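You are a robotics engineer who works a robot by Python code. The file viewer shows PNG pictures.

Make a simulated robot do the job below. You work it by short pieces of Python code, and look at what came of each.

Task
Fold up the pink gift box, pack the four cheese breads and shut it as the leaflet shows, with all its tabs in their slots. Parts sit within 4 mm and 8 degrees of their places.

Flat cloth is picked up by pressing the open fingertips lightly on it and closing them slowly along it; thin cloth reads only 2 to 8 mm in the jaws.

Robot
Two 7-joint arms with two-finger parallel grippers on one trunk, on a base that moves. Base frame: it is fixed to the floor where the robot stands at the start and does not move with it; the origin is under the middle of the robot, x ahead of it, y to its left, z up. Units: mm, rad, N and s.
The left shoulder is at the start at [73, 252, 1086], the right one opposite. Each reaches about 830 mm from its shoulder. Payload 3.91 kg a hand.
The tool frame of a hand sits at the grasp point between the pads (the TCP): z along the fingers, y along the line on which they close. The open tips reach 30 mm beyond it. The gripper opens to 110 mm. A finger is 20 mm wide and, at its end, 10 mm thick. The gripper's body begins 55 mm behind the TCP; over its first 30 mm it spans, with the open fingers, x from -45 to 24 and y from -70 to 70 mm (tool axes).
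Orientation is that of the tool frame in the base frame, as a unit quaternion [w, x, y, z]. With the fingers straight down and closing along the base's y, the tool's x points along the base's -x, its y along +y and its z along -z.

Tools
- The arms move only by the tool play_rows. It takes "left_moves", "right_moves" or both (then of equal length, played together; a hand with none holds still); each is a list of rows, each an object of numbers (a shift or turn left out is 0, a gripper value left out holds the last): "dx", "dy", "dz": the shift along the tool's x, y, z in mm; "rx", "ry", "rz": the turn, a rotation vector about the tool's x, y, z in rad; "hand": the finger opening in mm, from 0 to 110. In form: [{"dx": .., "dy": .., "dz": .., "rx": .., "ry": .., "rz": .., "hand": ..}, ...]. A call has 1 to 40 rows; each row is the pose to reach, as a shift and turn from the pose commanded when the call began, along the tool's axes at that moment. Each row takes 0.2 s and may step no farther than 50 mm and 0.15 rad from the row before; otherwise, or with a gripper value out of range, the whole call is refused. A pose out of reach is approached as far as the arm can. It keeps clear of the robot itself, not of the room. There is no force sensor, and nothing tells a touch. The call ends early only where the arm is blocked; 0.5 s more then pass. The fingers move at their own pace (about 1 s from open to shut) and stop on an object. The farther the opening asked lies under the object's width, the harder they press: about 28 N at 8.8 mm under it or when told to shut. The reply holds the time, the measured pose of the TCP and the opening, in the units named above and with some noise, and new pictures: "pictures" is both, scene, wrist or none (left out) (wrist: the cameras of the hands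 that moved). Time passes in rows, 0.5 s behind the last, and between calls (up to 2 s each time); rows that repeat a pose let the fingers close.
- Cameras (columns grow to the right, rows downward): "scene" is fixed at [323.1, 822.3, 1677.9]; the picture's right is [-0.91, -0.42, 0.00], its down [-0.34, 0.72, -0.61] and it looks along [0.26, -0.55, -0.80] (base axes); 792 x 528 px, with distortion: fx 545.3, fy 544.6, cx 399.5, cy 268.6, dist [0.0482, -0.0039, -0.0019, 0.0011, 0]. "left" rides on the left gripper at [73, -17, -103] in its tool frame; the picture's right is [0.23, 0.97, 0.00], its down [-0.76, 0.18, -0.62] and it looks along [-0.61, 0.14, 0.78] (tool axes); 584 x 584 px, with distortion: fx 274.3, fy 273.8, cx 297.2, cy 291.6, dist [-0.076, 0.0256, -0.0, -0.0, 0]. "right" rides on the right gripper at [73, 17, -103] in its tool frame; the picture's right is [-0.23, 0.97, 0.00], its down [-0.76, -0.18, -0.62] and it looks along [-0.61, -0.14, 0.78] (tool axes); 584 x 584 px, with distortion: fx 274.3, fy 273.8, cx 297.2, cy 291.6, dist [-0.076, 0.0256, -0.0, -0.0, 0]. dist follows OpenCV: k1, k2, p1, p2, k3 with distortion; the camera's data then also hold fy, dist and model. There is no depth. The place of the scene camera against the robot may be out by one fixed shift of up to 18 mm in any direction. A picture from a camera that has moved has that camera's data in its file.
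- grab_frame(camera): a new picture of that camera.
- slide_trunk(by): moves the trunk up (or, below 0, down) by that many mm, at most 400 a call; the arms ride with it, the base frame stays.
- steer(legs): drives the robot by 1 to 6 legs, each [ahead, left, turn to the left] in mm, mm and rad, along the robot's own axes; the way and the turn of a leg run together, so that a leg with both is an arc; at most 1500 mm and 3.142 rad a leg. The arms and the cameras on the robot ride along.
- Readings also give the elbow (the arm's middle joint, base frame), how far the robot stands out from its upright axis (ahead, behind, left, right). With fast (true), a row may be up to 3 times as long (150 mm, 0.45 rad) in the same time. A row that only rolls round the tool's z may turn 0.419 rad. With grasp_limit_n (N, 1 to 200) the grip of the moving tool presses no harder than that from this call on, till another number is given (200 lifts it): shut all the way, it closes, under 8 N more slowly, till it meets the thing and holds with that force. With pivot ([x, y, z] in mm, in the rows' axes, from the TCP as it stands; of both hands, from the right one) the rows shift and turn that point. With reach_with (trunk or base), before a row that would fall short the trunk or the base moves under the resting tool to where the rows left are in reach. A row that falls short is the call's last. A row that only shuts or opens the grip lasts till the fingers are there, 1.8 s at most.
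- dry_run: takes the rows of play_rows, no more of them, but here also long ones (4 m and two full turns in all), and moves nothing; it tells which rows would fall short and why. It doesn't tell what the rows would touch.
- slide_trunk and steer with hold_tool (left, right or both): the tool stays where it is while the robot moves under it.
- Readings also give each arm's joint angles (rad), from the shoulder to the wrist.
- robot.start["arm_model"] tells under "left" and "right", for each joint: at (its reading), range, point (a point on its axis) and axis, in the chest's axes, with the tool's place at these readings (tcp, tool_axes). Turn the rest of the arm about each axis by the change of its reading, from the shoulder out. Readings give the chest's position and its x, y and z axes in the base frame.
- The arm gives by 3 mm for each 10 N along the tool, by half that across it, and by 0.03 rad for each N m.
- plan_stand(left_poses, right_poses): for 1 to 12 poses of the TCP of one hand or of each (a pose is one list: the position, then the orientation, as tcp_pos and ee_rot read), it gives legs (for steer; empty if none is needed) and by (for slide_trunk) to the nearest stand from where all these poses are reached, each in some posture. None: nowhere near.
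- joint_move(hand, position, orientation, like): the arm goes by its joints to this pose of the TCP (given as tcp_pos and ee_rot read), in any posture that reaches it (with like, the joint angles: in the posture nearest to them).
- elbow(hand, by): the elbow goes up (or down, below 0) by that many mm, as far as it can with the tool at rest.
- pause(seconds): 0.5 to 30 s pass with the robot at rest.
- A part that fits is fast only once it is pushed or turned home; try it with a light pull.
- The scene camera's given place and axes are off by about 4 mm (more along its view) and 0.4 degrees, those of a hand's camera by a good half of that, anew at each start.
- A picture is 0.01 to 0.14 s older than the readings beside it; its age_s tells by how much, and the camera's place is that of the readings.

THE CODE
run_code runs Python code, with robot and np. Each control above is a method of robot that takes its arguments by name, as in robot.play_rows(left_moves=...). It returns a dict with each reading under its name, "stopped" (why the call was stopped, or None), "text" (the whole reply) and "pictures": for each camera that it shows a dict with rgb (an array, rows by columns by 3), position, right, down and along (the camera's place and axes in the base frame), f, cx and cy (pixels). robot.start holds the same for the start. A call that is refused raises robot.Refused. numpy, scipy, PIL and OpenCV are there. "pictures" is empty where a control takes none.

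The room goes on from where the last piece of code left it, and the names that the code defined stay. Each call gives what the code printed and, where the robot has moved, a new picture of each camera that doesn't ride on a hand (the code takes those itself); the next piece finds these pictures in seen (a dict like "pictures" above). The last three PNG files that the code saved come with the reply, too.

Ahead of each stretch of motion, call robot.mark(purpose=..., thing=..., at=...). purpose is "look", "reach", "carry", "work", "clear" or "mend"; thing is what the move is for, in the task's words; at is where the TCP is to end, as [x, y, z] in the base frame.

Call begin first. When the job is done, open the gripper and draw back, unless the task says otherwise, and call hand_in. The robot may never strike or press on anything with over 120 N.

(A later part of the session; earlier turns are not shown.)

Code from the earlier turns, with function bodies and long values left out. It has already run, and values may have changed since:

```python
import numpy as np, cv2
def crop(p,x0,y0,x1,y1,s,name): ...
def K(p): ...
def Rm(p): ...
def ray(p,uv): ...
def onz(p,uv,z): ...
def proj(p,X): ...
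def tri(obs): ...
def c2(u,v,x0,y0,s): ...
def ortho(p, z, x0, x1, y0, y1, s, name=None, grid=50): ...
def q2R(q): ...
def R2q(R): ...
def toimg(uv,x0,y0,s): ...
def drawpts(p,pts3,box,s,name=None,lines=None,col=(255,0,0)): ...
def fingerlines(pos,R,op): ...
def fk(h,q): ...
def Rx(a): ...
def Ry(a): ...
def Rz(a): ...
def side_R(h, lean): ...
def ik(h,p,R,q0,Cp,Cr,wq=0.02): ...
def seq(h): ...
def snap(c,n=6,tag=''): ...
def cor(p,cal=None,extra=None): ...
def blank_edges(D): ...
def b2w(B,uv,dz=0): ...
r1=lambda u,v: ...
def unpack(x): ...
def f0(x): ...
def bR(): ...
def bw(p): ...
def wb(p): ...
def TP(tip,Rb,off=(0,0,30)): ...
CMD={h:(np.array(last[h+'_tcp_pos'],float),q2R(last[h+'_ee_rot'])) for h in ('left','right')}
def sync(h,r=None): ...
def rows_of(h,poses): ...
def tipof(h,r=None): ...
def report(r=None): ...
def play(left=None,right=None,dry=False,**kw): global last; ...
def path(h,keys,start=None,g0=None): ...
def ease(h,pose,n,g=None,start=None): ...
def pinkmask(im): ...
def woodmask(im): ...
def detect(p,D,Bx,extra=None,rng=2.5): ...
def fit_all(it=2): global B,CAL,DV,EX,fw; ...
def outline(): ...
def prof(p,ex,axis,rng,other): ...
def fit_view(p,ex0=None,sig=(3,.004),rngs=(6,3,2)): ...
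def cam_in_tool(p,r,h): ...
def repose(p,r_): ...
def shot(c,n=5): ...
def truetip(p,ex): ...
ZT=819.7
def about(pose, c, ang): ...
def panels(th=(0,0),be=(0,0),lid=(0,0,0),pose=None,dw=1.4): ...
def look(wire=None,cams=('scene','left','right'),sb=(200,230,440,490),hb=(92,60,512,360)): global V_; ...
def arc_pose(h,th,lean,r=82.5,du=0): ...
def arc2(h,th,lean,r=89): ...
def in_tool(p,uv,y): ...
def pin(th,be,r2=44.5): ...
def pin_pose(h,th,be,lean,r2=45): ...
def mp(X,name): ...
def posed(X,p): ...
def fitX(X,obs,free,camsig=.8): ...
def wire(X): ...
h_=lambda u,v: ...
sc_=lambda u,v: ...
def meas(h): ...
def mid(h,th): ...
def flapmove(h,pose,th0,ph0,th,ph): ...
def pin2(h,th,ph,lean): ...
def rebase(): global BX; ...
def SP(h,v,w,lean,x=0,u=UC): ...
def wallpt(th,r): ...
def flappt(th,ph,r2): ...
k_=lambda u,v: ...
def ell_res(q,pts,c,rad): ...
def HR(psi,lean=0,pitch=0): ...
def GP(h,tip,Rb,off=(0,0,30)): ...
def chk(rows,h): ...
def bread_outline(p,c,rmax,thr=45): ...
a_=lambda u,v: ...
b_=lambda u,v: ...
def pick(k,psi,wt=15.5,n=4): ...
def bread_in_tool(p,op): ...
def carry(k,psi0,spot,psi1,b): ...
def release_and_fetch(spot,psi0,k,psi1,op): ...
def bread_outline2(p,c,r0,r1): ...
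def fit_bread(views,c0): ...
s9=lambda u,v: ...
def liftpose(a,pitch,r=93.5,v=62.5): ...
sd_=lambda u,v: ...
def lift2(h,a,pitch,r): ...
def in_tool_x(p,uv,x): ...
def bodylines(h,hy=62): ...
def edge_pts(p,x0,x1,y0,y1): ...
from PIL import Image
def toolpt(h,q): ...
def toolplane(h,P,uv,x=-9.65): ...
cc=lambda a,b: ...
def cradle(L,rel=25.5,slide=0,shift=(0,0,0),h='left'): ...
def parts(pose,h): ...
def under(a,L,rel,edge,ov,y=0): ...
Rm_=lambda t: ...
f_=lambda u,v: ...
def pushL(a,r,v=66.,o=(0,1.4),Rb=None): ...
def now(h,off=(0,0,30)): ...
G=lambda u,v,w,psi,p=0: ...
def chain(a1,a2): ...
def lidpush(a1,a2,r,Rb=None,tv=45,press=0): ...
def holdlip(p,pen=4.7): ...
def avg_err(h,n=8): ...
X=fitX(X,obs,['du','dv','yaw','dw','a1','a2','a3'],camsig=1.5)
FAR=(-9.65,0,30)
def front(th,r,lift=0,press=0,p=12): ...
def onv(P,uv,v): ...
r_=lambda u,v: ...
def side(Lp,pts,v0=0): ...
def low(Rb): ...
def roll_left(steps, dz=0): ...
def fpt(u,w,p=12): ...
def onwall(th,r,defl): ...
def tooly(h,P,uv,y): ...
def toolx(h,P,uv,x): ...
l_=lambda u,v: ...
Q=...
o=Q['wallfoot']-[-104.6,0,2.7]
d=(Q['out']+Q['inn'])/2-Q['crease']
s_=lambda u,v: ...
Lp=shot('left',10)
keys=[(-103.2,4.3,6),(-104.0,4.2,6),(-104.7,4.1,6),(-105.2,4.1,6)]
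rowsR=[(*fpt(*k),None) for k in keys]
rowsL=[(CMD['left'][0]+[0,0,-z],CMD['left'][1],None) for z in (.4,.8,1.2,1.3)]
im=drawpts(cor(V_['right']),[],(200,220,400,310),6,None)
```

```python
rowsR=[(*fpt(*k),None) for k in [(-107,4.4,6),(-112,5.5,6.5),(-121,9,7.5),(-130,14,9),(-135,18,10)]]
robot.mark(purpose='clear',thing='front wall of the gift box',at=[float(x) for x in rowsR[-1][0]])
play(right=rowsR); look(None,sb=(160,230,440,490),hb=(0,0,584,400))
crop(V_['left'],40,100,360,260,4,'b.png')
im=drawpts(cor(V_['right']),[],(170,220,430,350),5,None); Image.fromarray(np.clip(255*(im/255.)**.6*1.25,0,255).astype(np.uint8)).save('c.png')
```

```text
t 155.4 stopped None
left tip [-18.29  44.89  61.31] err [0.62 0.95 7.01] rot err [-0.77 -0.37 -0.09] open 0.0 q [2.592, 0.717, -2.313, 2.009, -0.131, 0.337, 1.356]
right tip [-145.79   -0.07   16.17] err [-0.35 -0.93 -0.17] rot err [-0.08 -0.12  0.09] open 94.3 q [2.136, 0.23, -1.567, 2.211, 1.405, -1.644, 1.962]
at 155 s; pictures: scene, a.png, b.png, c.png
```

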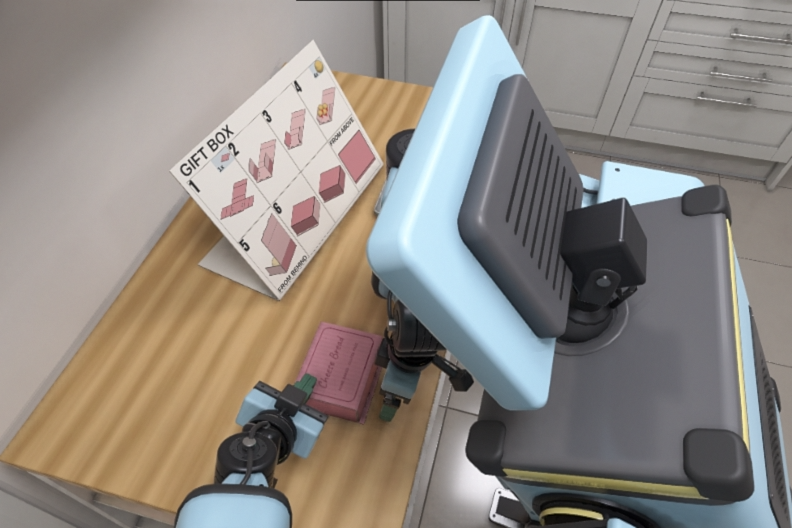

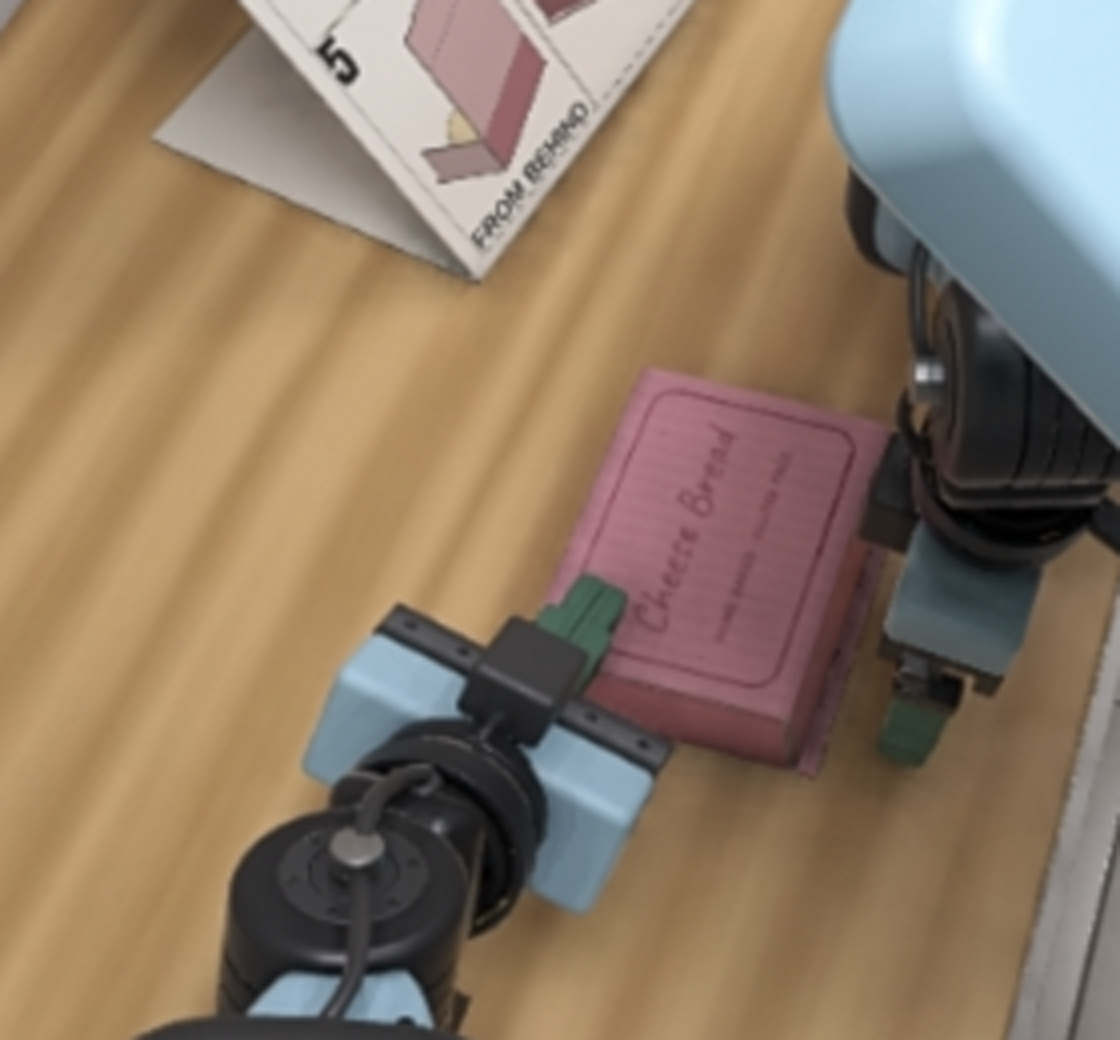

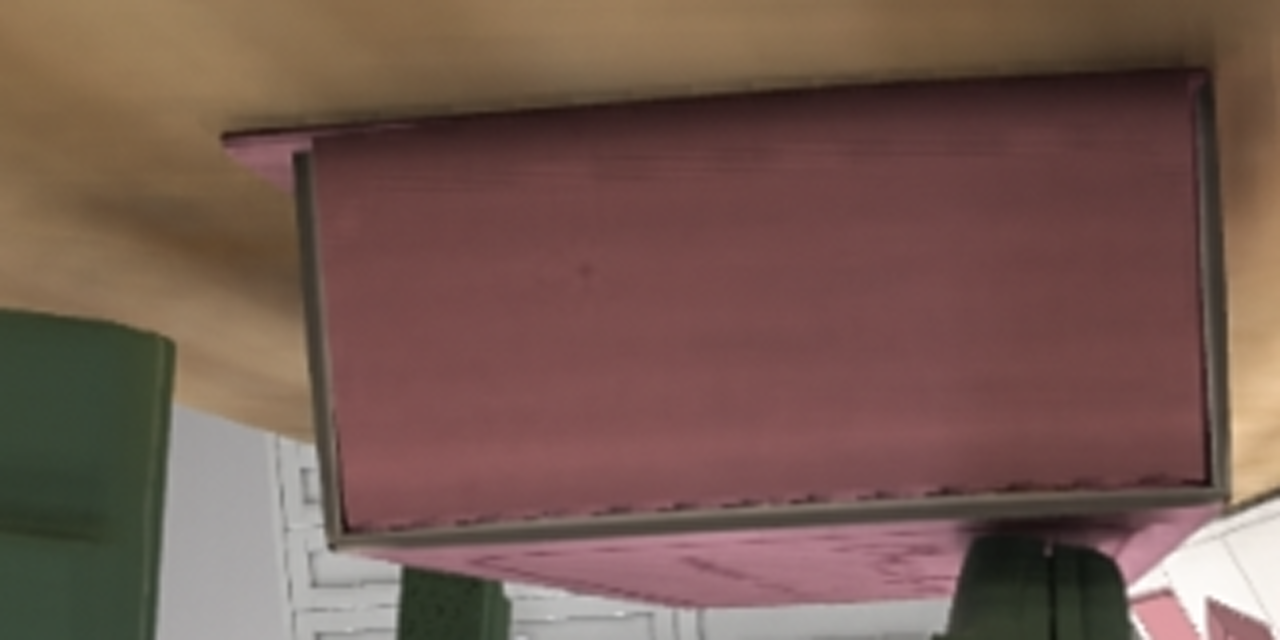

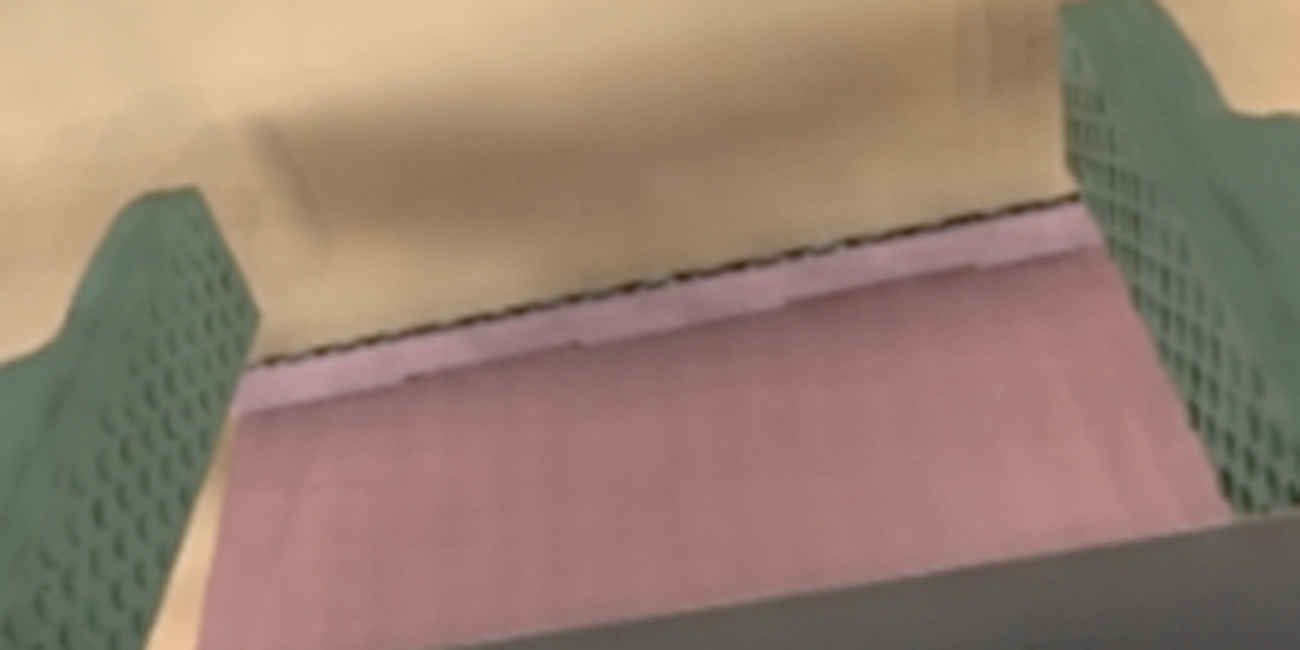

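```python
rowsL=[(CMD['left'][0]+bR()@np.array([0,v,z]),CMD['left'][1],None) for v,z in ((0,1.5),(0,3.2),(0,5),(0,7.5),(1.5,12),(6,18))]
robot.mark(purpose='clear',thing='lid of the gift box',at=[float(x) for x in rowsL[-1][0]])
play(left=rowsL); look(None,sb=(160,230,440,490),hb=(0,0,584,400))
crop(V_['left'],40,70,360,230,4,'b.png')
im=drawpts(cor(V_['right']),[],(170,220,430,350),5,None); Image.fromarray(np.clip(255*(im/255.)**.6*1.25,0,255).astype(np.uint8)).save('c.png')
```

```text
t 157.0 stopped None
left tip [-18.6   52.31  72.83] err [0.31 2.18 0.81] rot err [-0.14 -0.13  0.09] open 0.0 q [2.651, 0.728, -2.337, 2.019, -0.129, 0.365, 1.382]
right tip [-144.76   -0.84   15.16] err [ 0.74 -1.71 -1.17] rot err [-0.07 -0.01  0.09] open 94.3 q [2.136, 0.23, -1.567, 2.21, 1.407, -1.644, 1.96]
at 157 s; pictures: scene, a.png, b.png, c.png
```

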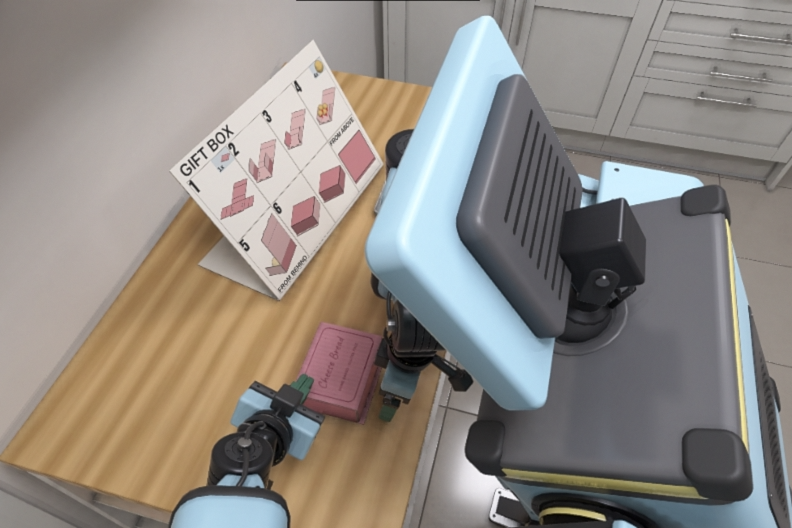

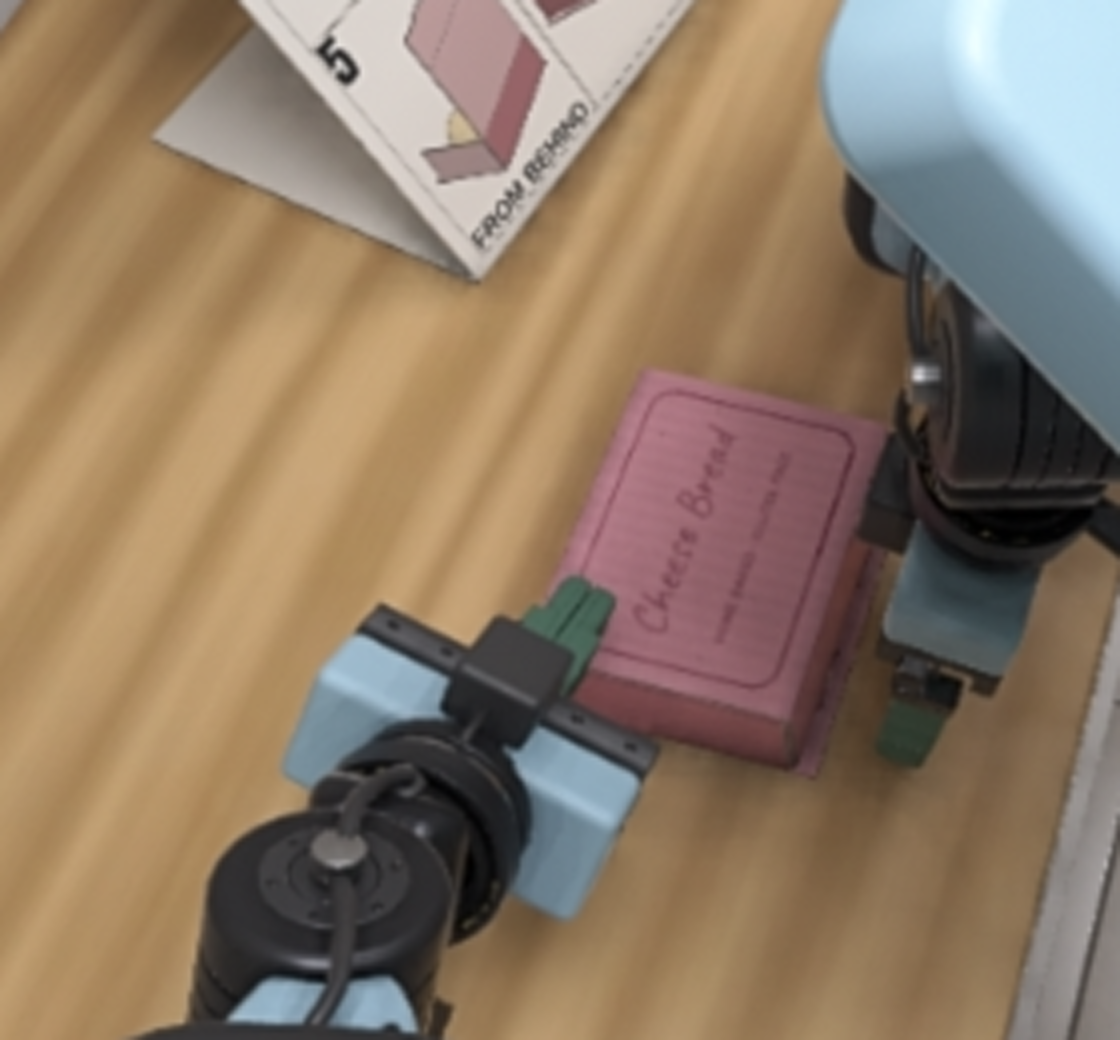

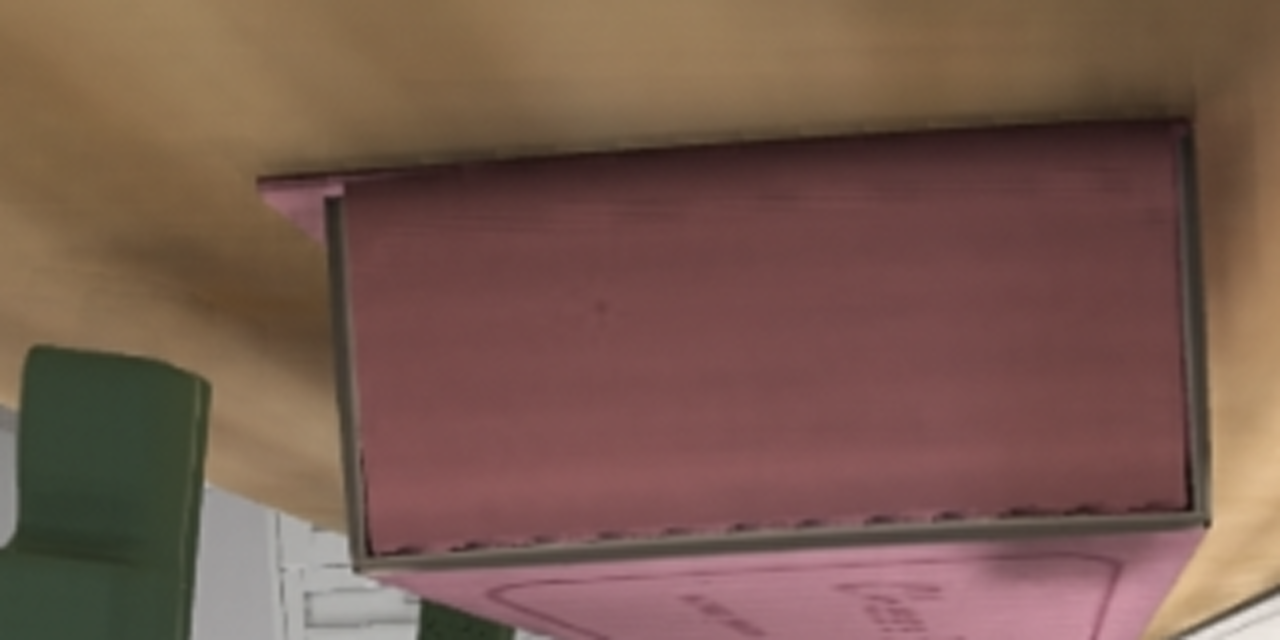

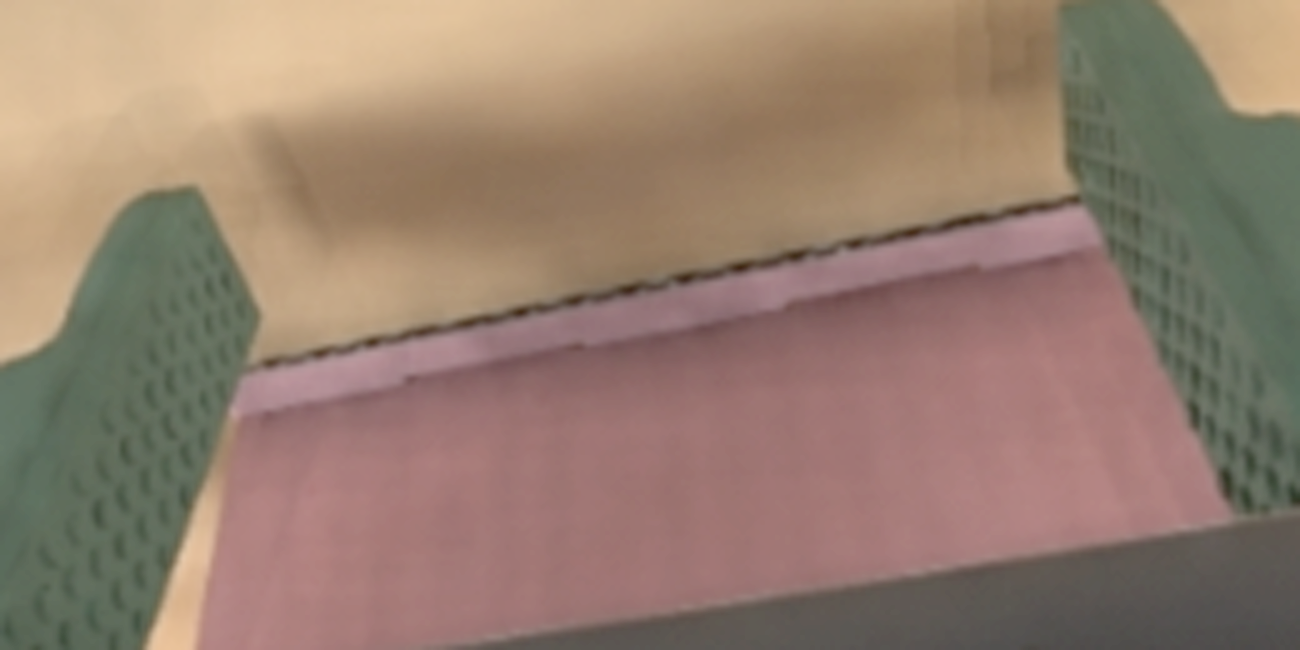

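```python
l_=lambda u,v:c2(u,v,40,70,4)
def angles(Lp,pts):
    Q=side(Lp,pts); ang=lambda a,b:round(float(np.degrees(np.arctan2((Q[b]-Q[a])[2],(Q[b]-Q[a])[0]))),1)
    print('base',ang('lip','root'),'back',ang('root','hinge'),'lid',ang('crease','hinge'),'front',ang('end','crease'),'side edge',ang('wallfoot','walltop'))
angles(V_['left'],dict(lip=((258,180),69),wallfoot=((344,183),69),walltop=((370,552),69),crease=((361,565),67.9),end=((334,197),67.9),root=((1187,124),67.9),hinge=((1203,518),67.9)))
V0=dict(V_); 
tl=now('left'); Rl=bR().T@CMD['left'][1]; tr=now('right'); print(tl,tr)
rowsL=path('left',[(3,GP('left',tl+[-3,35,28],Rl),40),(4,GP('left',tl+[-18,105,62],Rl),80)])
rowsR=path('right',[(3,G(-156,-12,52,0,8),None),(4,G(-152,-85,112,0,5),None)])
print(chk(rowsL,'left'),chk(rowsR,'right')); r=play(left=rowsL,right=rowsR,dry=True)
for r_0 in rowsR[-1:]: print({k:np.round(v[v[:,0].argmax()]).tolist() for k,v in parts(r_0[:2],'right').items()})
```

```text
lip [-112.2    1.9] | wallfoot [-101.4    2.9] | walltop [-101.    48.8] | crease [-102.9   50. ] | end [-103.4    3.9] | root [4.  0.2] | hinge [ 3.9 49.5] | 
base -0.8 back 90.1 lid -0.3 front 89.4 side edge 89.5
[-18.58  51.47  72.56] [-144.5     0.     16.32]
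(7, array([22.23,  0.  ])) (7, array([30.06,  0.01]))
every row is in reach
{'tip': [-143.0, -94.0, 113.0], 'hous': [-138.0, -137.0, 199.0], 'bump': [-116.0, -64.0, 201.0], 'cam': [-237.0, -67.0, 238.0], 'wrist': [-172.0, -84.0, 331.0]}
at 157 s; pictures: scene
```

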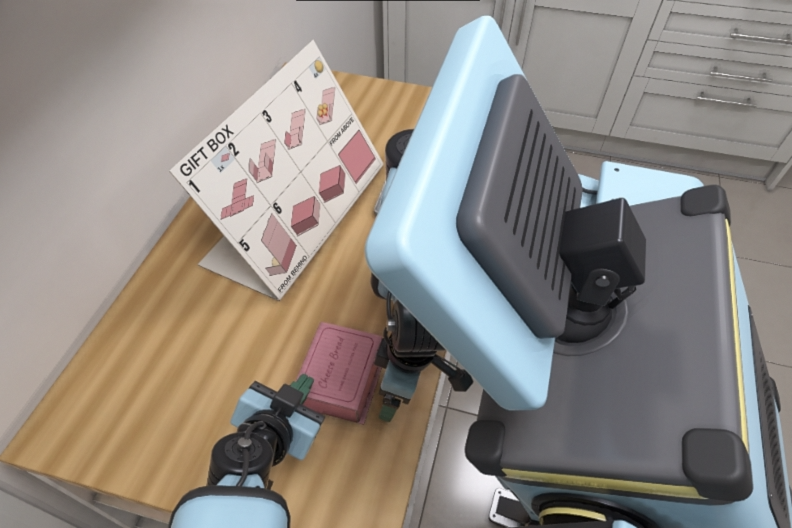

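```python
rowsR=path('right',[(3,G(-156,-15,56,0,8),None),(4,G(-152,-115,128,0,5),None)])
r=play(left=rowsL,right=rowsR,dry=True); assert 'every row' in r['text']
robot.mark(purpose='clear',thing='shut gift box',at=[float(x) for x in rowsR[-1][0]])
play(left=rowsL,right=rowsR)
A={c:shot(c,6) for c in ('scene','left','right')}
last=robot.pause(seconds=5)
Bv={c:shot(c,6) for c in ('scene','left','right')}
Image.fromarray(cv2.resize(Bv['scene']['rgb'],None,fx=2,fy=2,interpolation=cv2.INTER_CUBIC)).save('a.png')
for c,nm in (('left','b.png'),('right','c.png')):
    uv=proj(cor(Bv[c]),np.array([bw((u,v,w)) for u in(-116,6) for v in(-70,70) for w in(0,53)])); x0,y0=np.maximum(0,uv.min(0)-15).astype(int); x1,y1=np.minimum(584,uv.max(0)+15).astype(int)
    print(c,x0,y0,x1,y1)
    im=np.vstack([cv2.resize(P[c]['rgb'][y0:y1,x0:x1],None,fx=4,fy=4,interpolation=cv2.INTER_CUBIC) for P in (A,Bv)])
    Image.fromarray(np.clip(255*(im/255.)**.75*1.1,0,255).astype(np.uint8)).save(nm)
```

```text
every row is in reach
t 159.0 stopped None
left tip [-37.54 155.24 135.44] err [-0.71  0.11  1.41] rot err [-0.16 -0.27  0.16] open 80.0 q [2.683, 1.145, -2.128, 2.072, -0.567, 0.747, 1.758]
right tip [-151.47 -113.11  128.13] err [1.38 0.95 0.11] rot err [ 0.05 -0.29  0.3 ] open 94.3 q [2.332, 0.616, -1.321, 2.342, 1.843, -1.73, 1.744]
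left 182 82 356 219
right 329 152 545 333
at 164 s; pictures: scene, a.png, b.png, c.png
```

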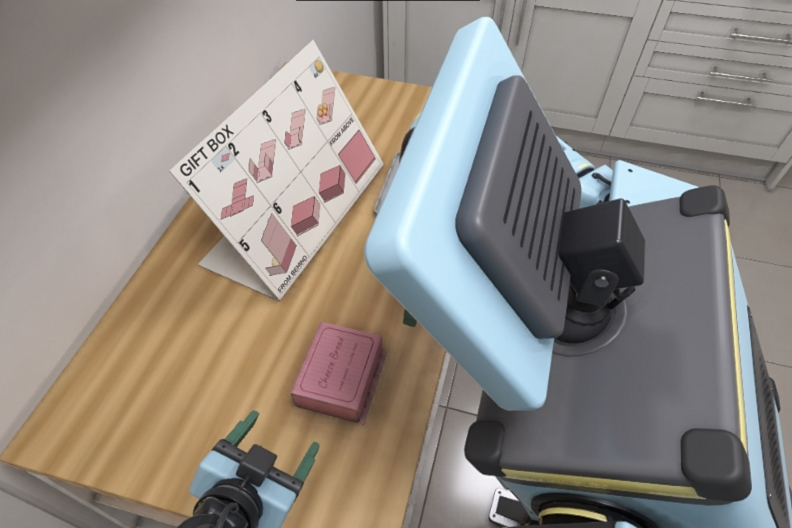

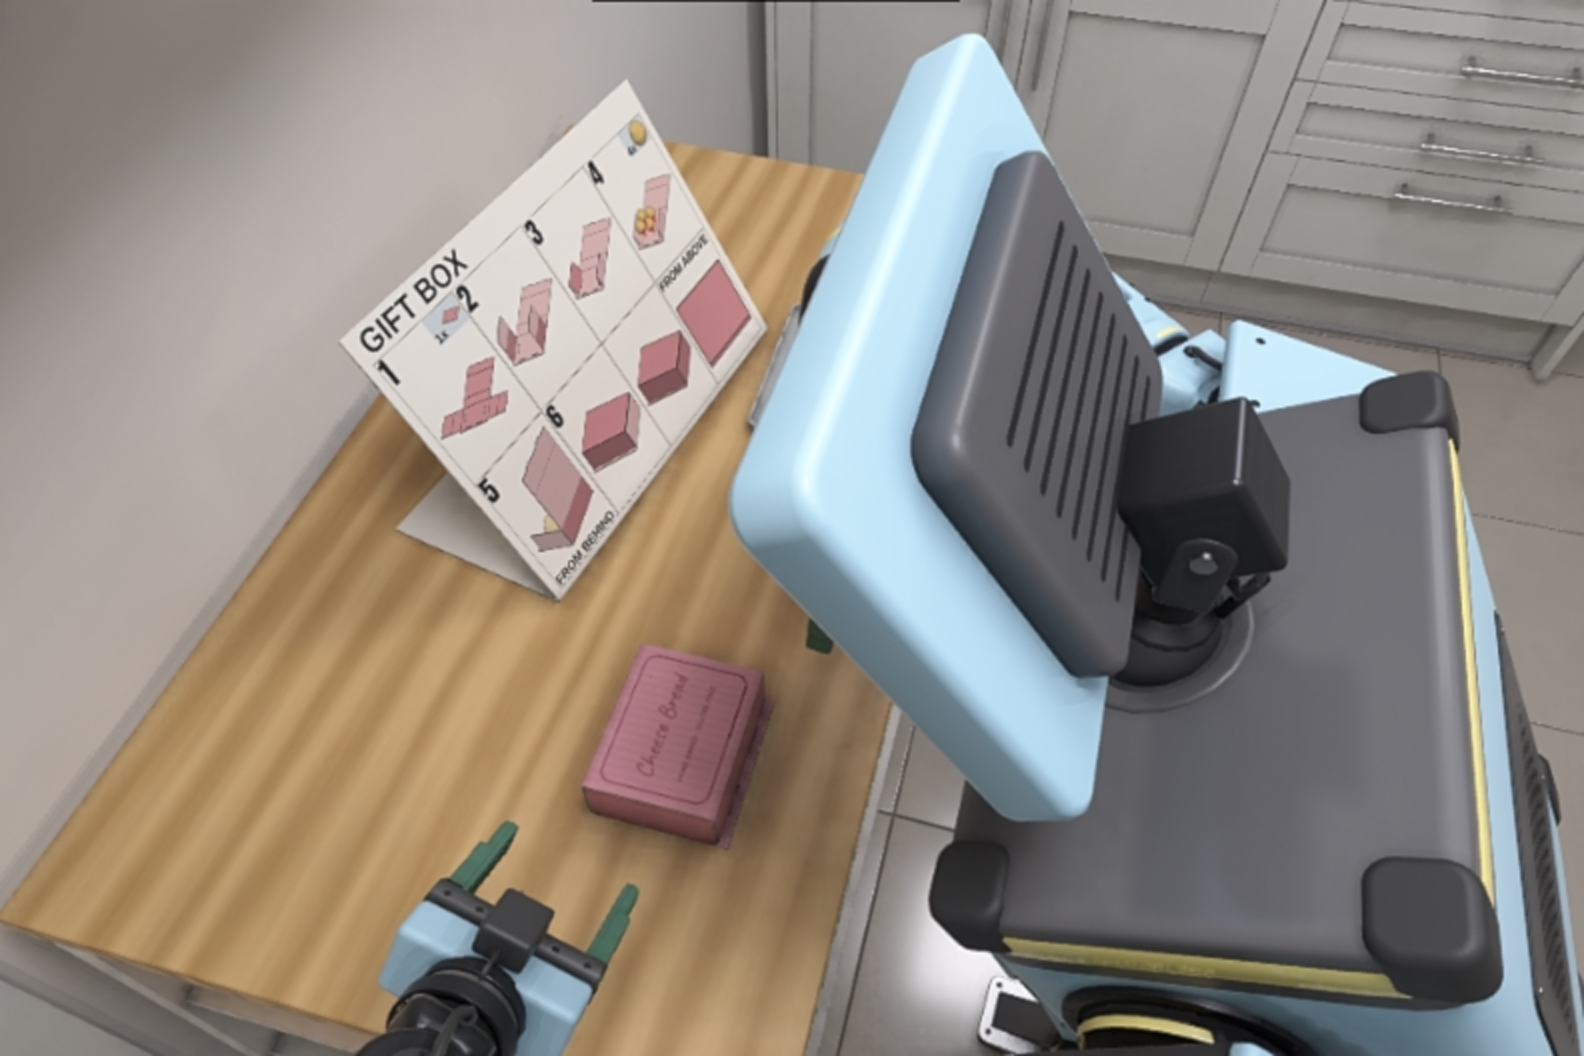

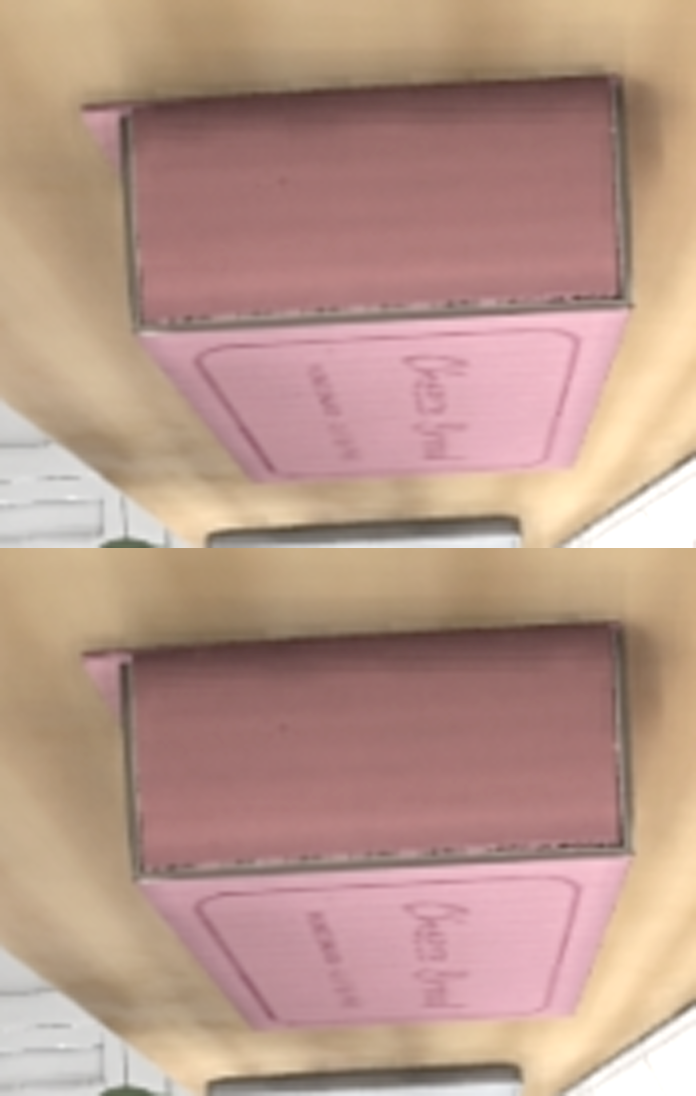

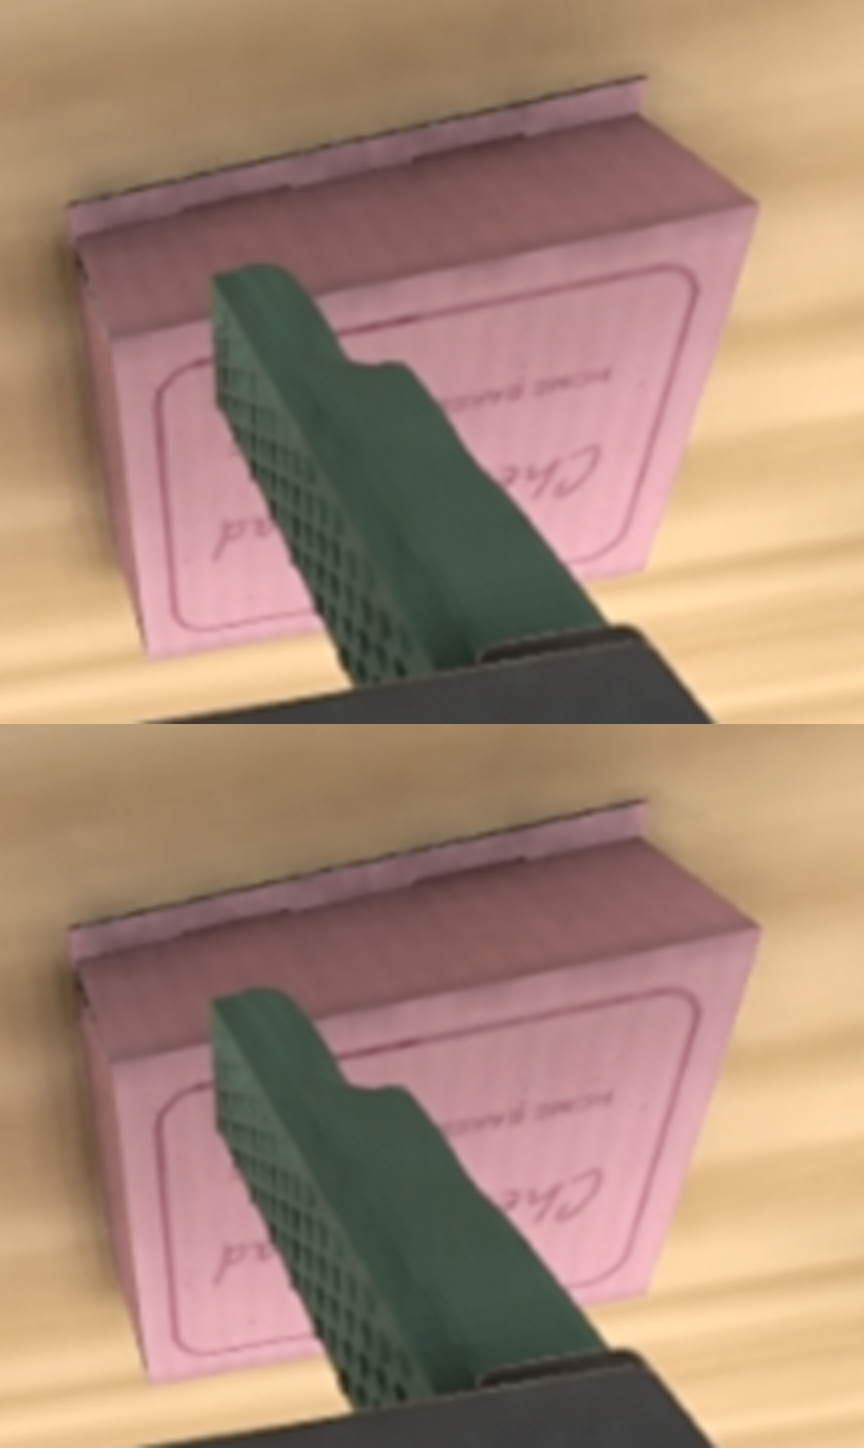

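```python
Rp=shot('right',10); Lp=shot('left',10); S=shot('scene',8)
g_=lambda u,v:c2(u,v-724,329,152,4); k_=lambda u,v:c2(u,v-548,182,82,4)
X.update(du=3.5,dv=0,yaw=1,dw=0,a1=90,a2=90,a3=90)
obs=[(Rp,('base',-115.7,69,1),g_(647,803)),(Rp,('base',-115.7,-69,1),g_(70,930)),(Rp,('front',67.9,46,-1),g_(642,838)),(Rp,('front',-67.9,46,-1),g_(79,962)),(Rp,('lid',67.9,107.5,-1),g_(759,929)),(Rp,('lid',-67.9,107.5,-1),g_(114,1064)),(Rp,('lid',-67.9,0,-1),g_(150,1383)),(Rp,('lid',67.9,0,-1),g_(649,1293)),
(Lp,('base',-115.7,69,1),k_(82,656)),(Lp,('back',67.9,0,0),k_(618,626)),(Lp,('lid',67.9,0,0),k_(628,850)),(Lp,('front',67.9,0,0),k_(137,876)),(Lp,('front',67.9,46,0),k_(124,663)),(Lp,('Lm',-104.6,0,-1),k_(144,866))]
X=fitX(X,obs,['du','dv','yaw','dw','a1','a2','a3','thL'],camsig=2)
im1=drawpts(cor(Rp),[],(335,190,405,325),8,None); im2=drawpts(cor(Rp),[],(335,190,405,325),8,None,wire(X),(0,0,255))
Image.fromarray(np.clip(255*(np.hstack([im1,im2])/255.)**.7*1.15,0,255).astype(np.uint8)).save('a.png')
crop(S,280,310,400,435,8,'b.png')
```

```text
{'du': 4.7, 'dv': 0.0, 'yaw': 1.3, 'dw': -1.2, 'a1': 89.9, 'a2': 90.4, 'a3': 90.8, 'thL': 88.7}
res [[ 0.7 -0.2 -0.2 -0.2  0.6 -0.1 -0.  -0.8  0.2 -0.   0.1 -0.9  0.5 -0. ]
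 [-0.2  0.3 -0.2 -0.3  0.4  0.5 -0.1 -0.2  0.4 -0.4  0.1 -0.4 -0.   0. ]] cam [-0.51  0.97 -0.77 -0.06 -1.26 -0.65]
at 164 s; pictures: a.png, b.png
```

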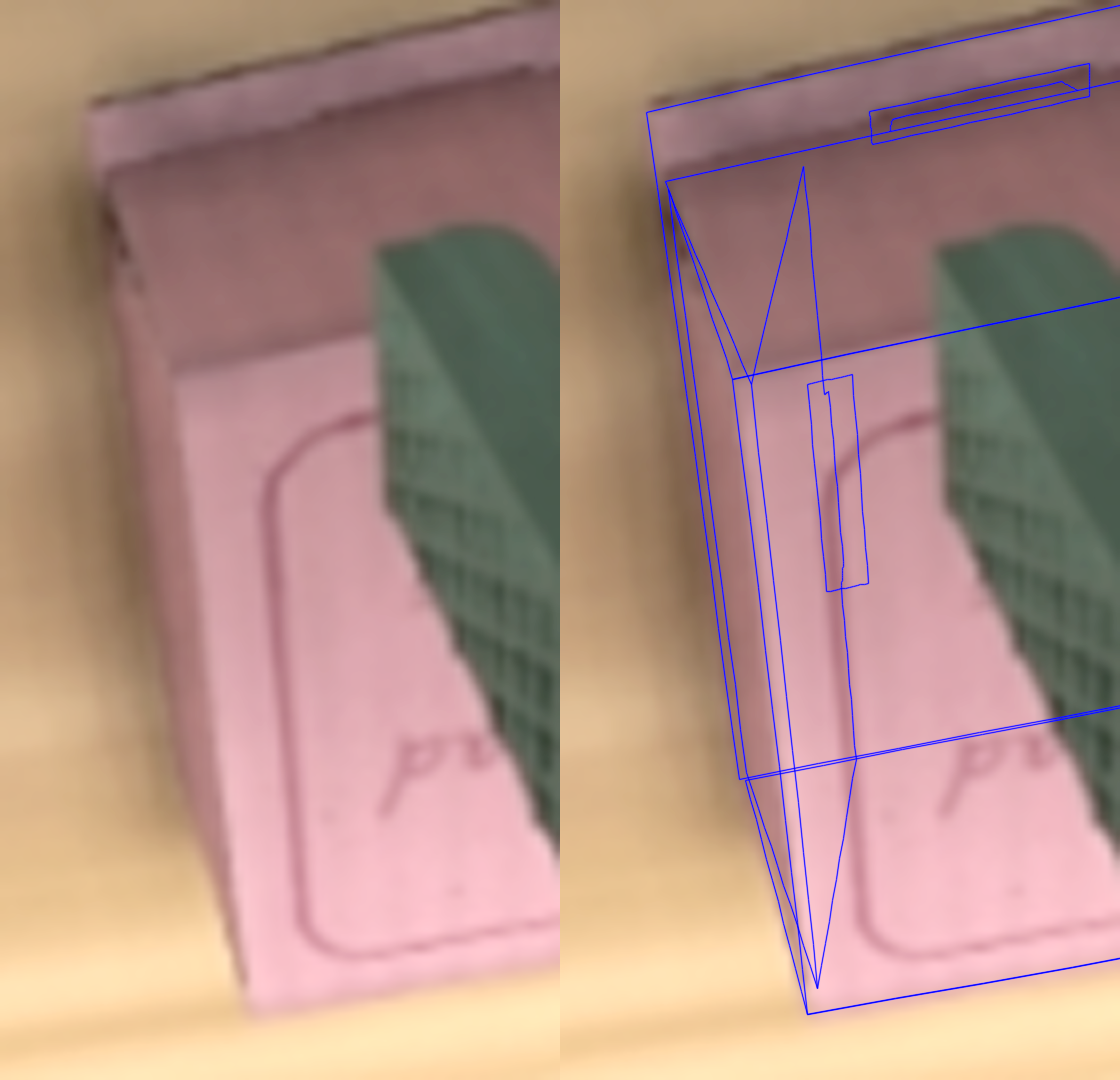

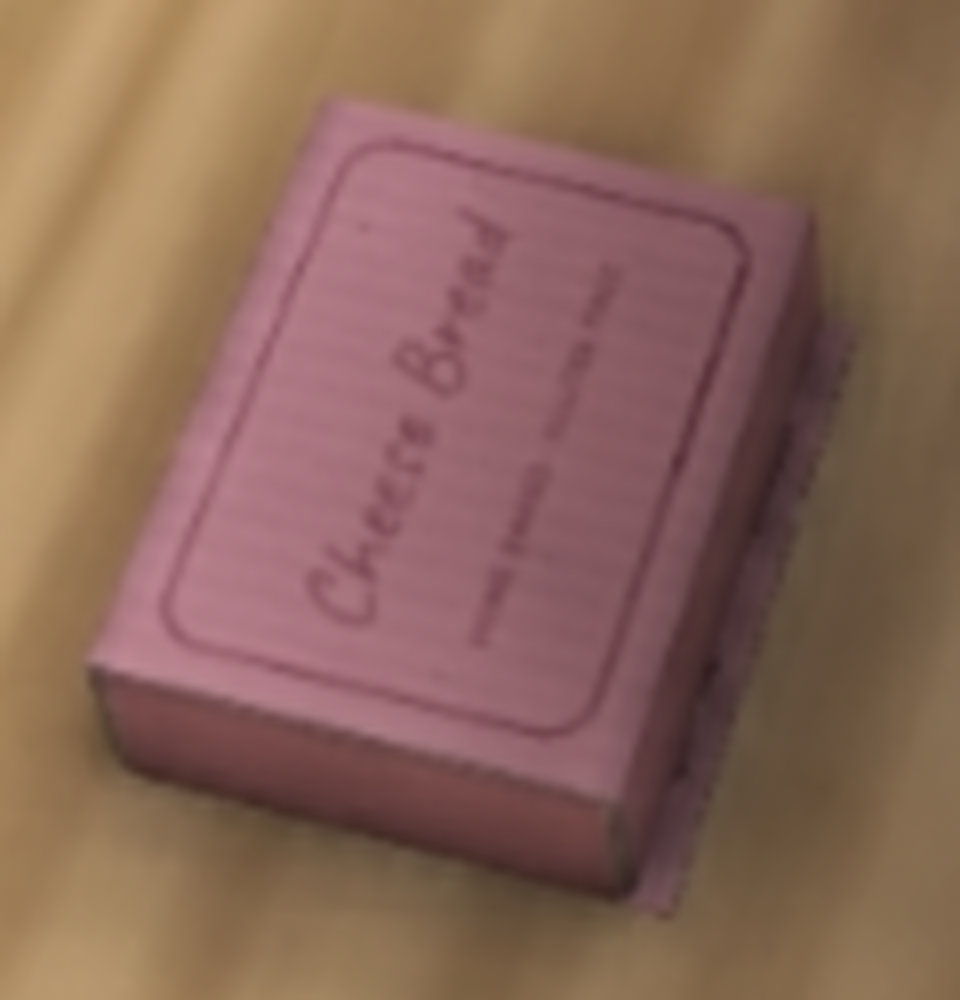

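Request:
hand_in()

```text
Handed in.
```

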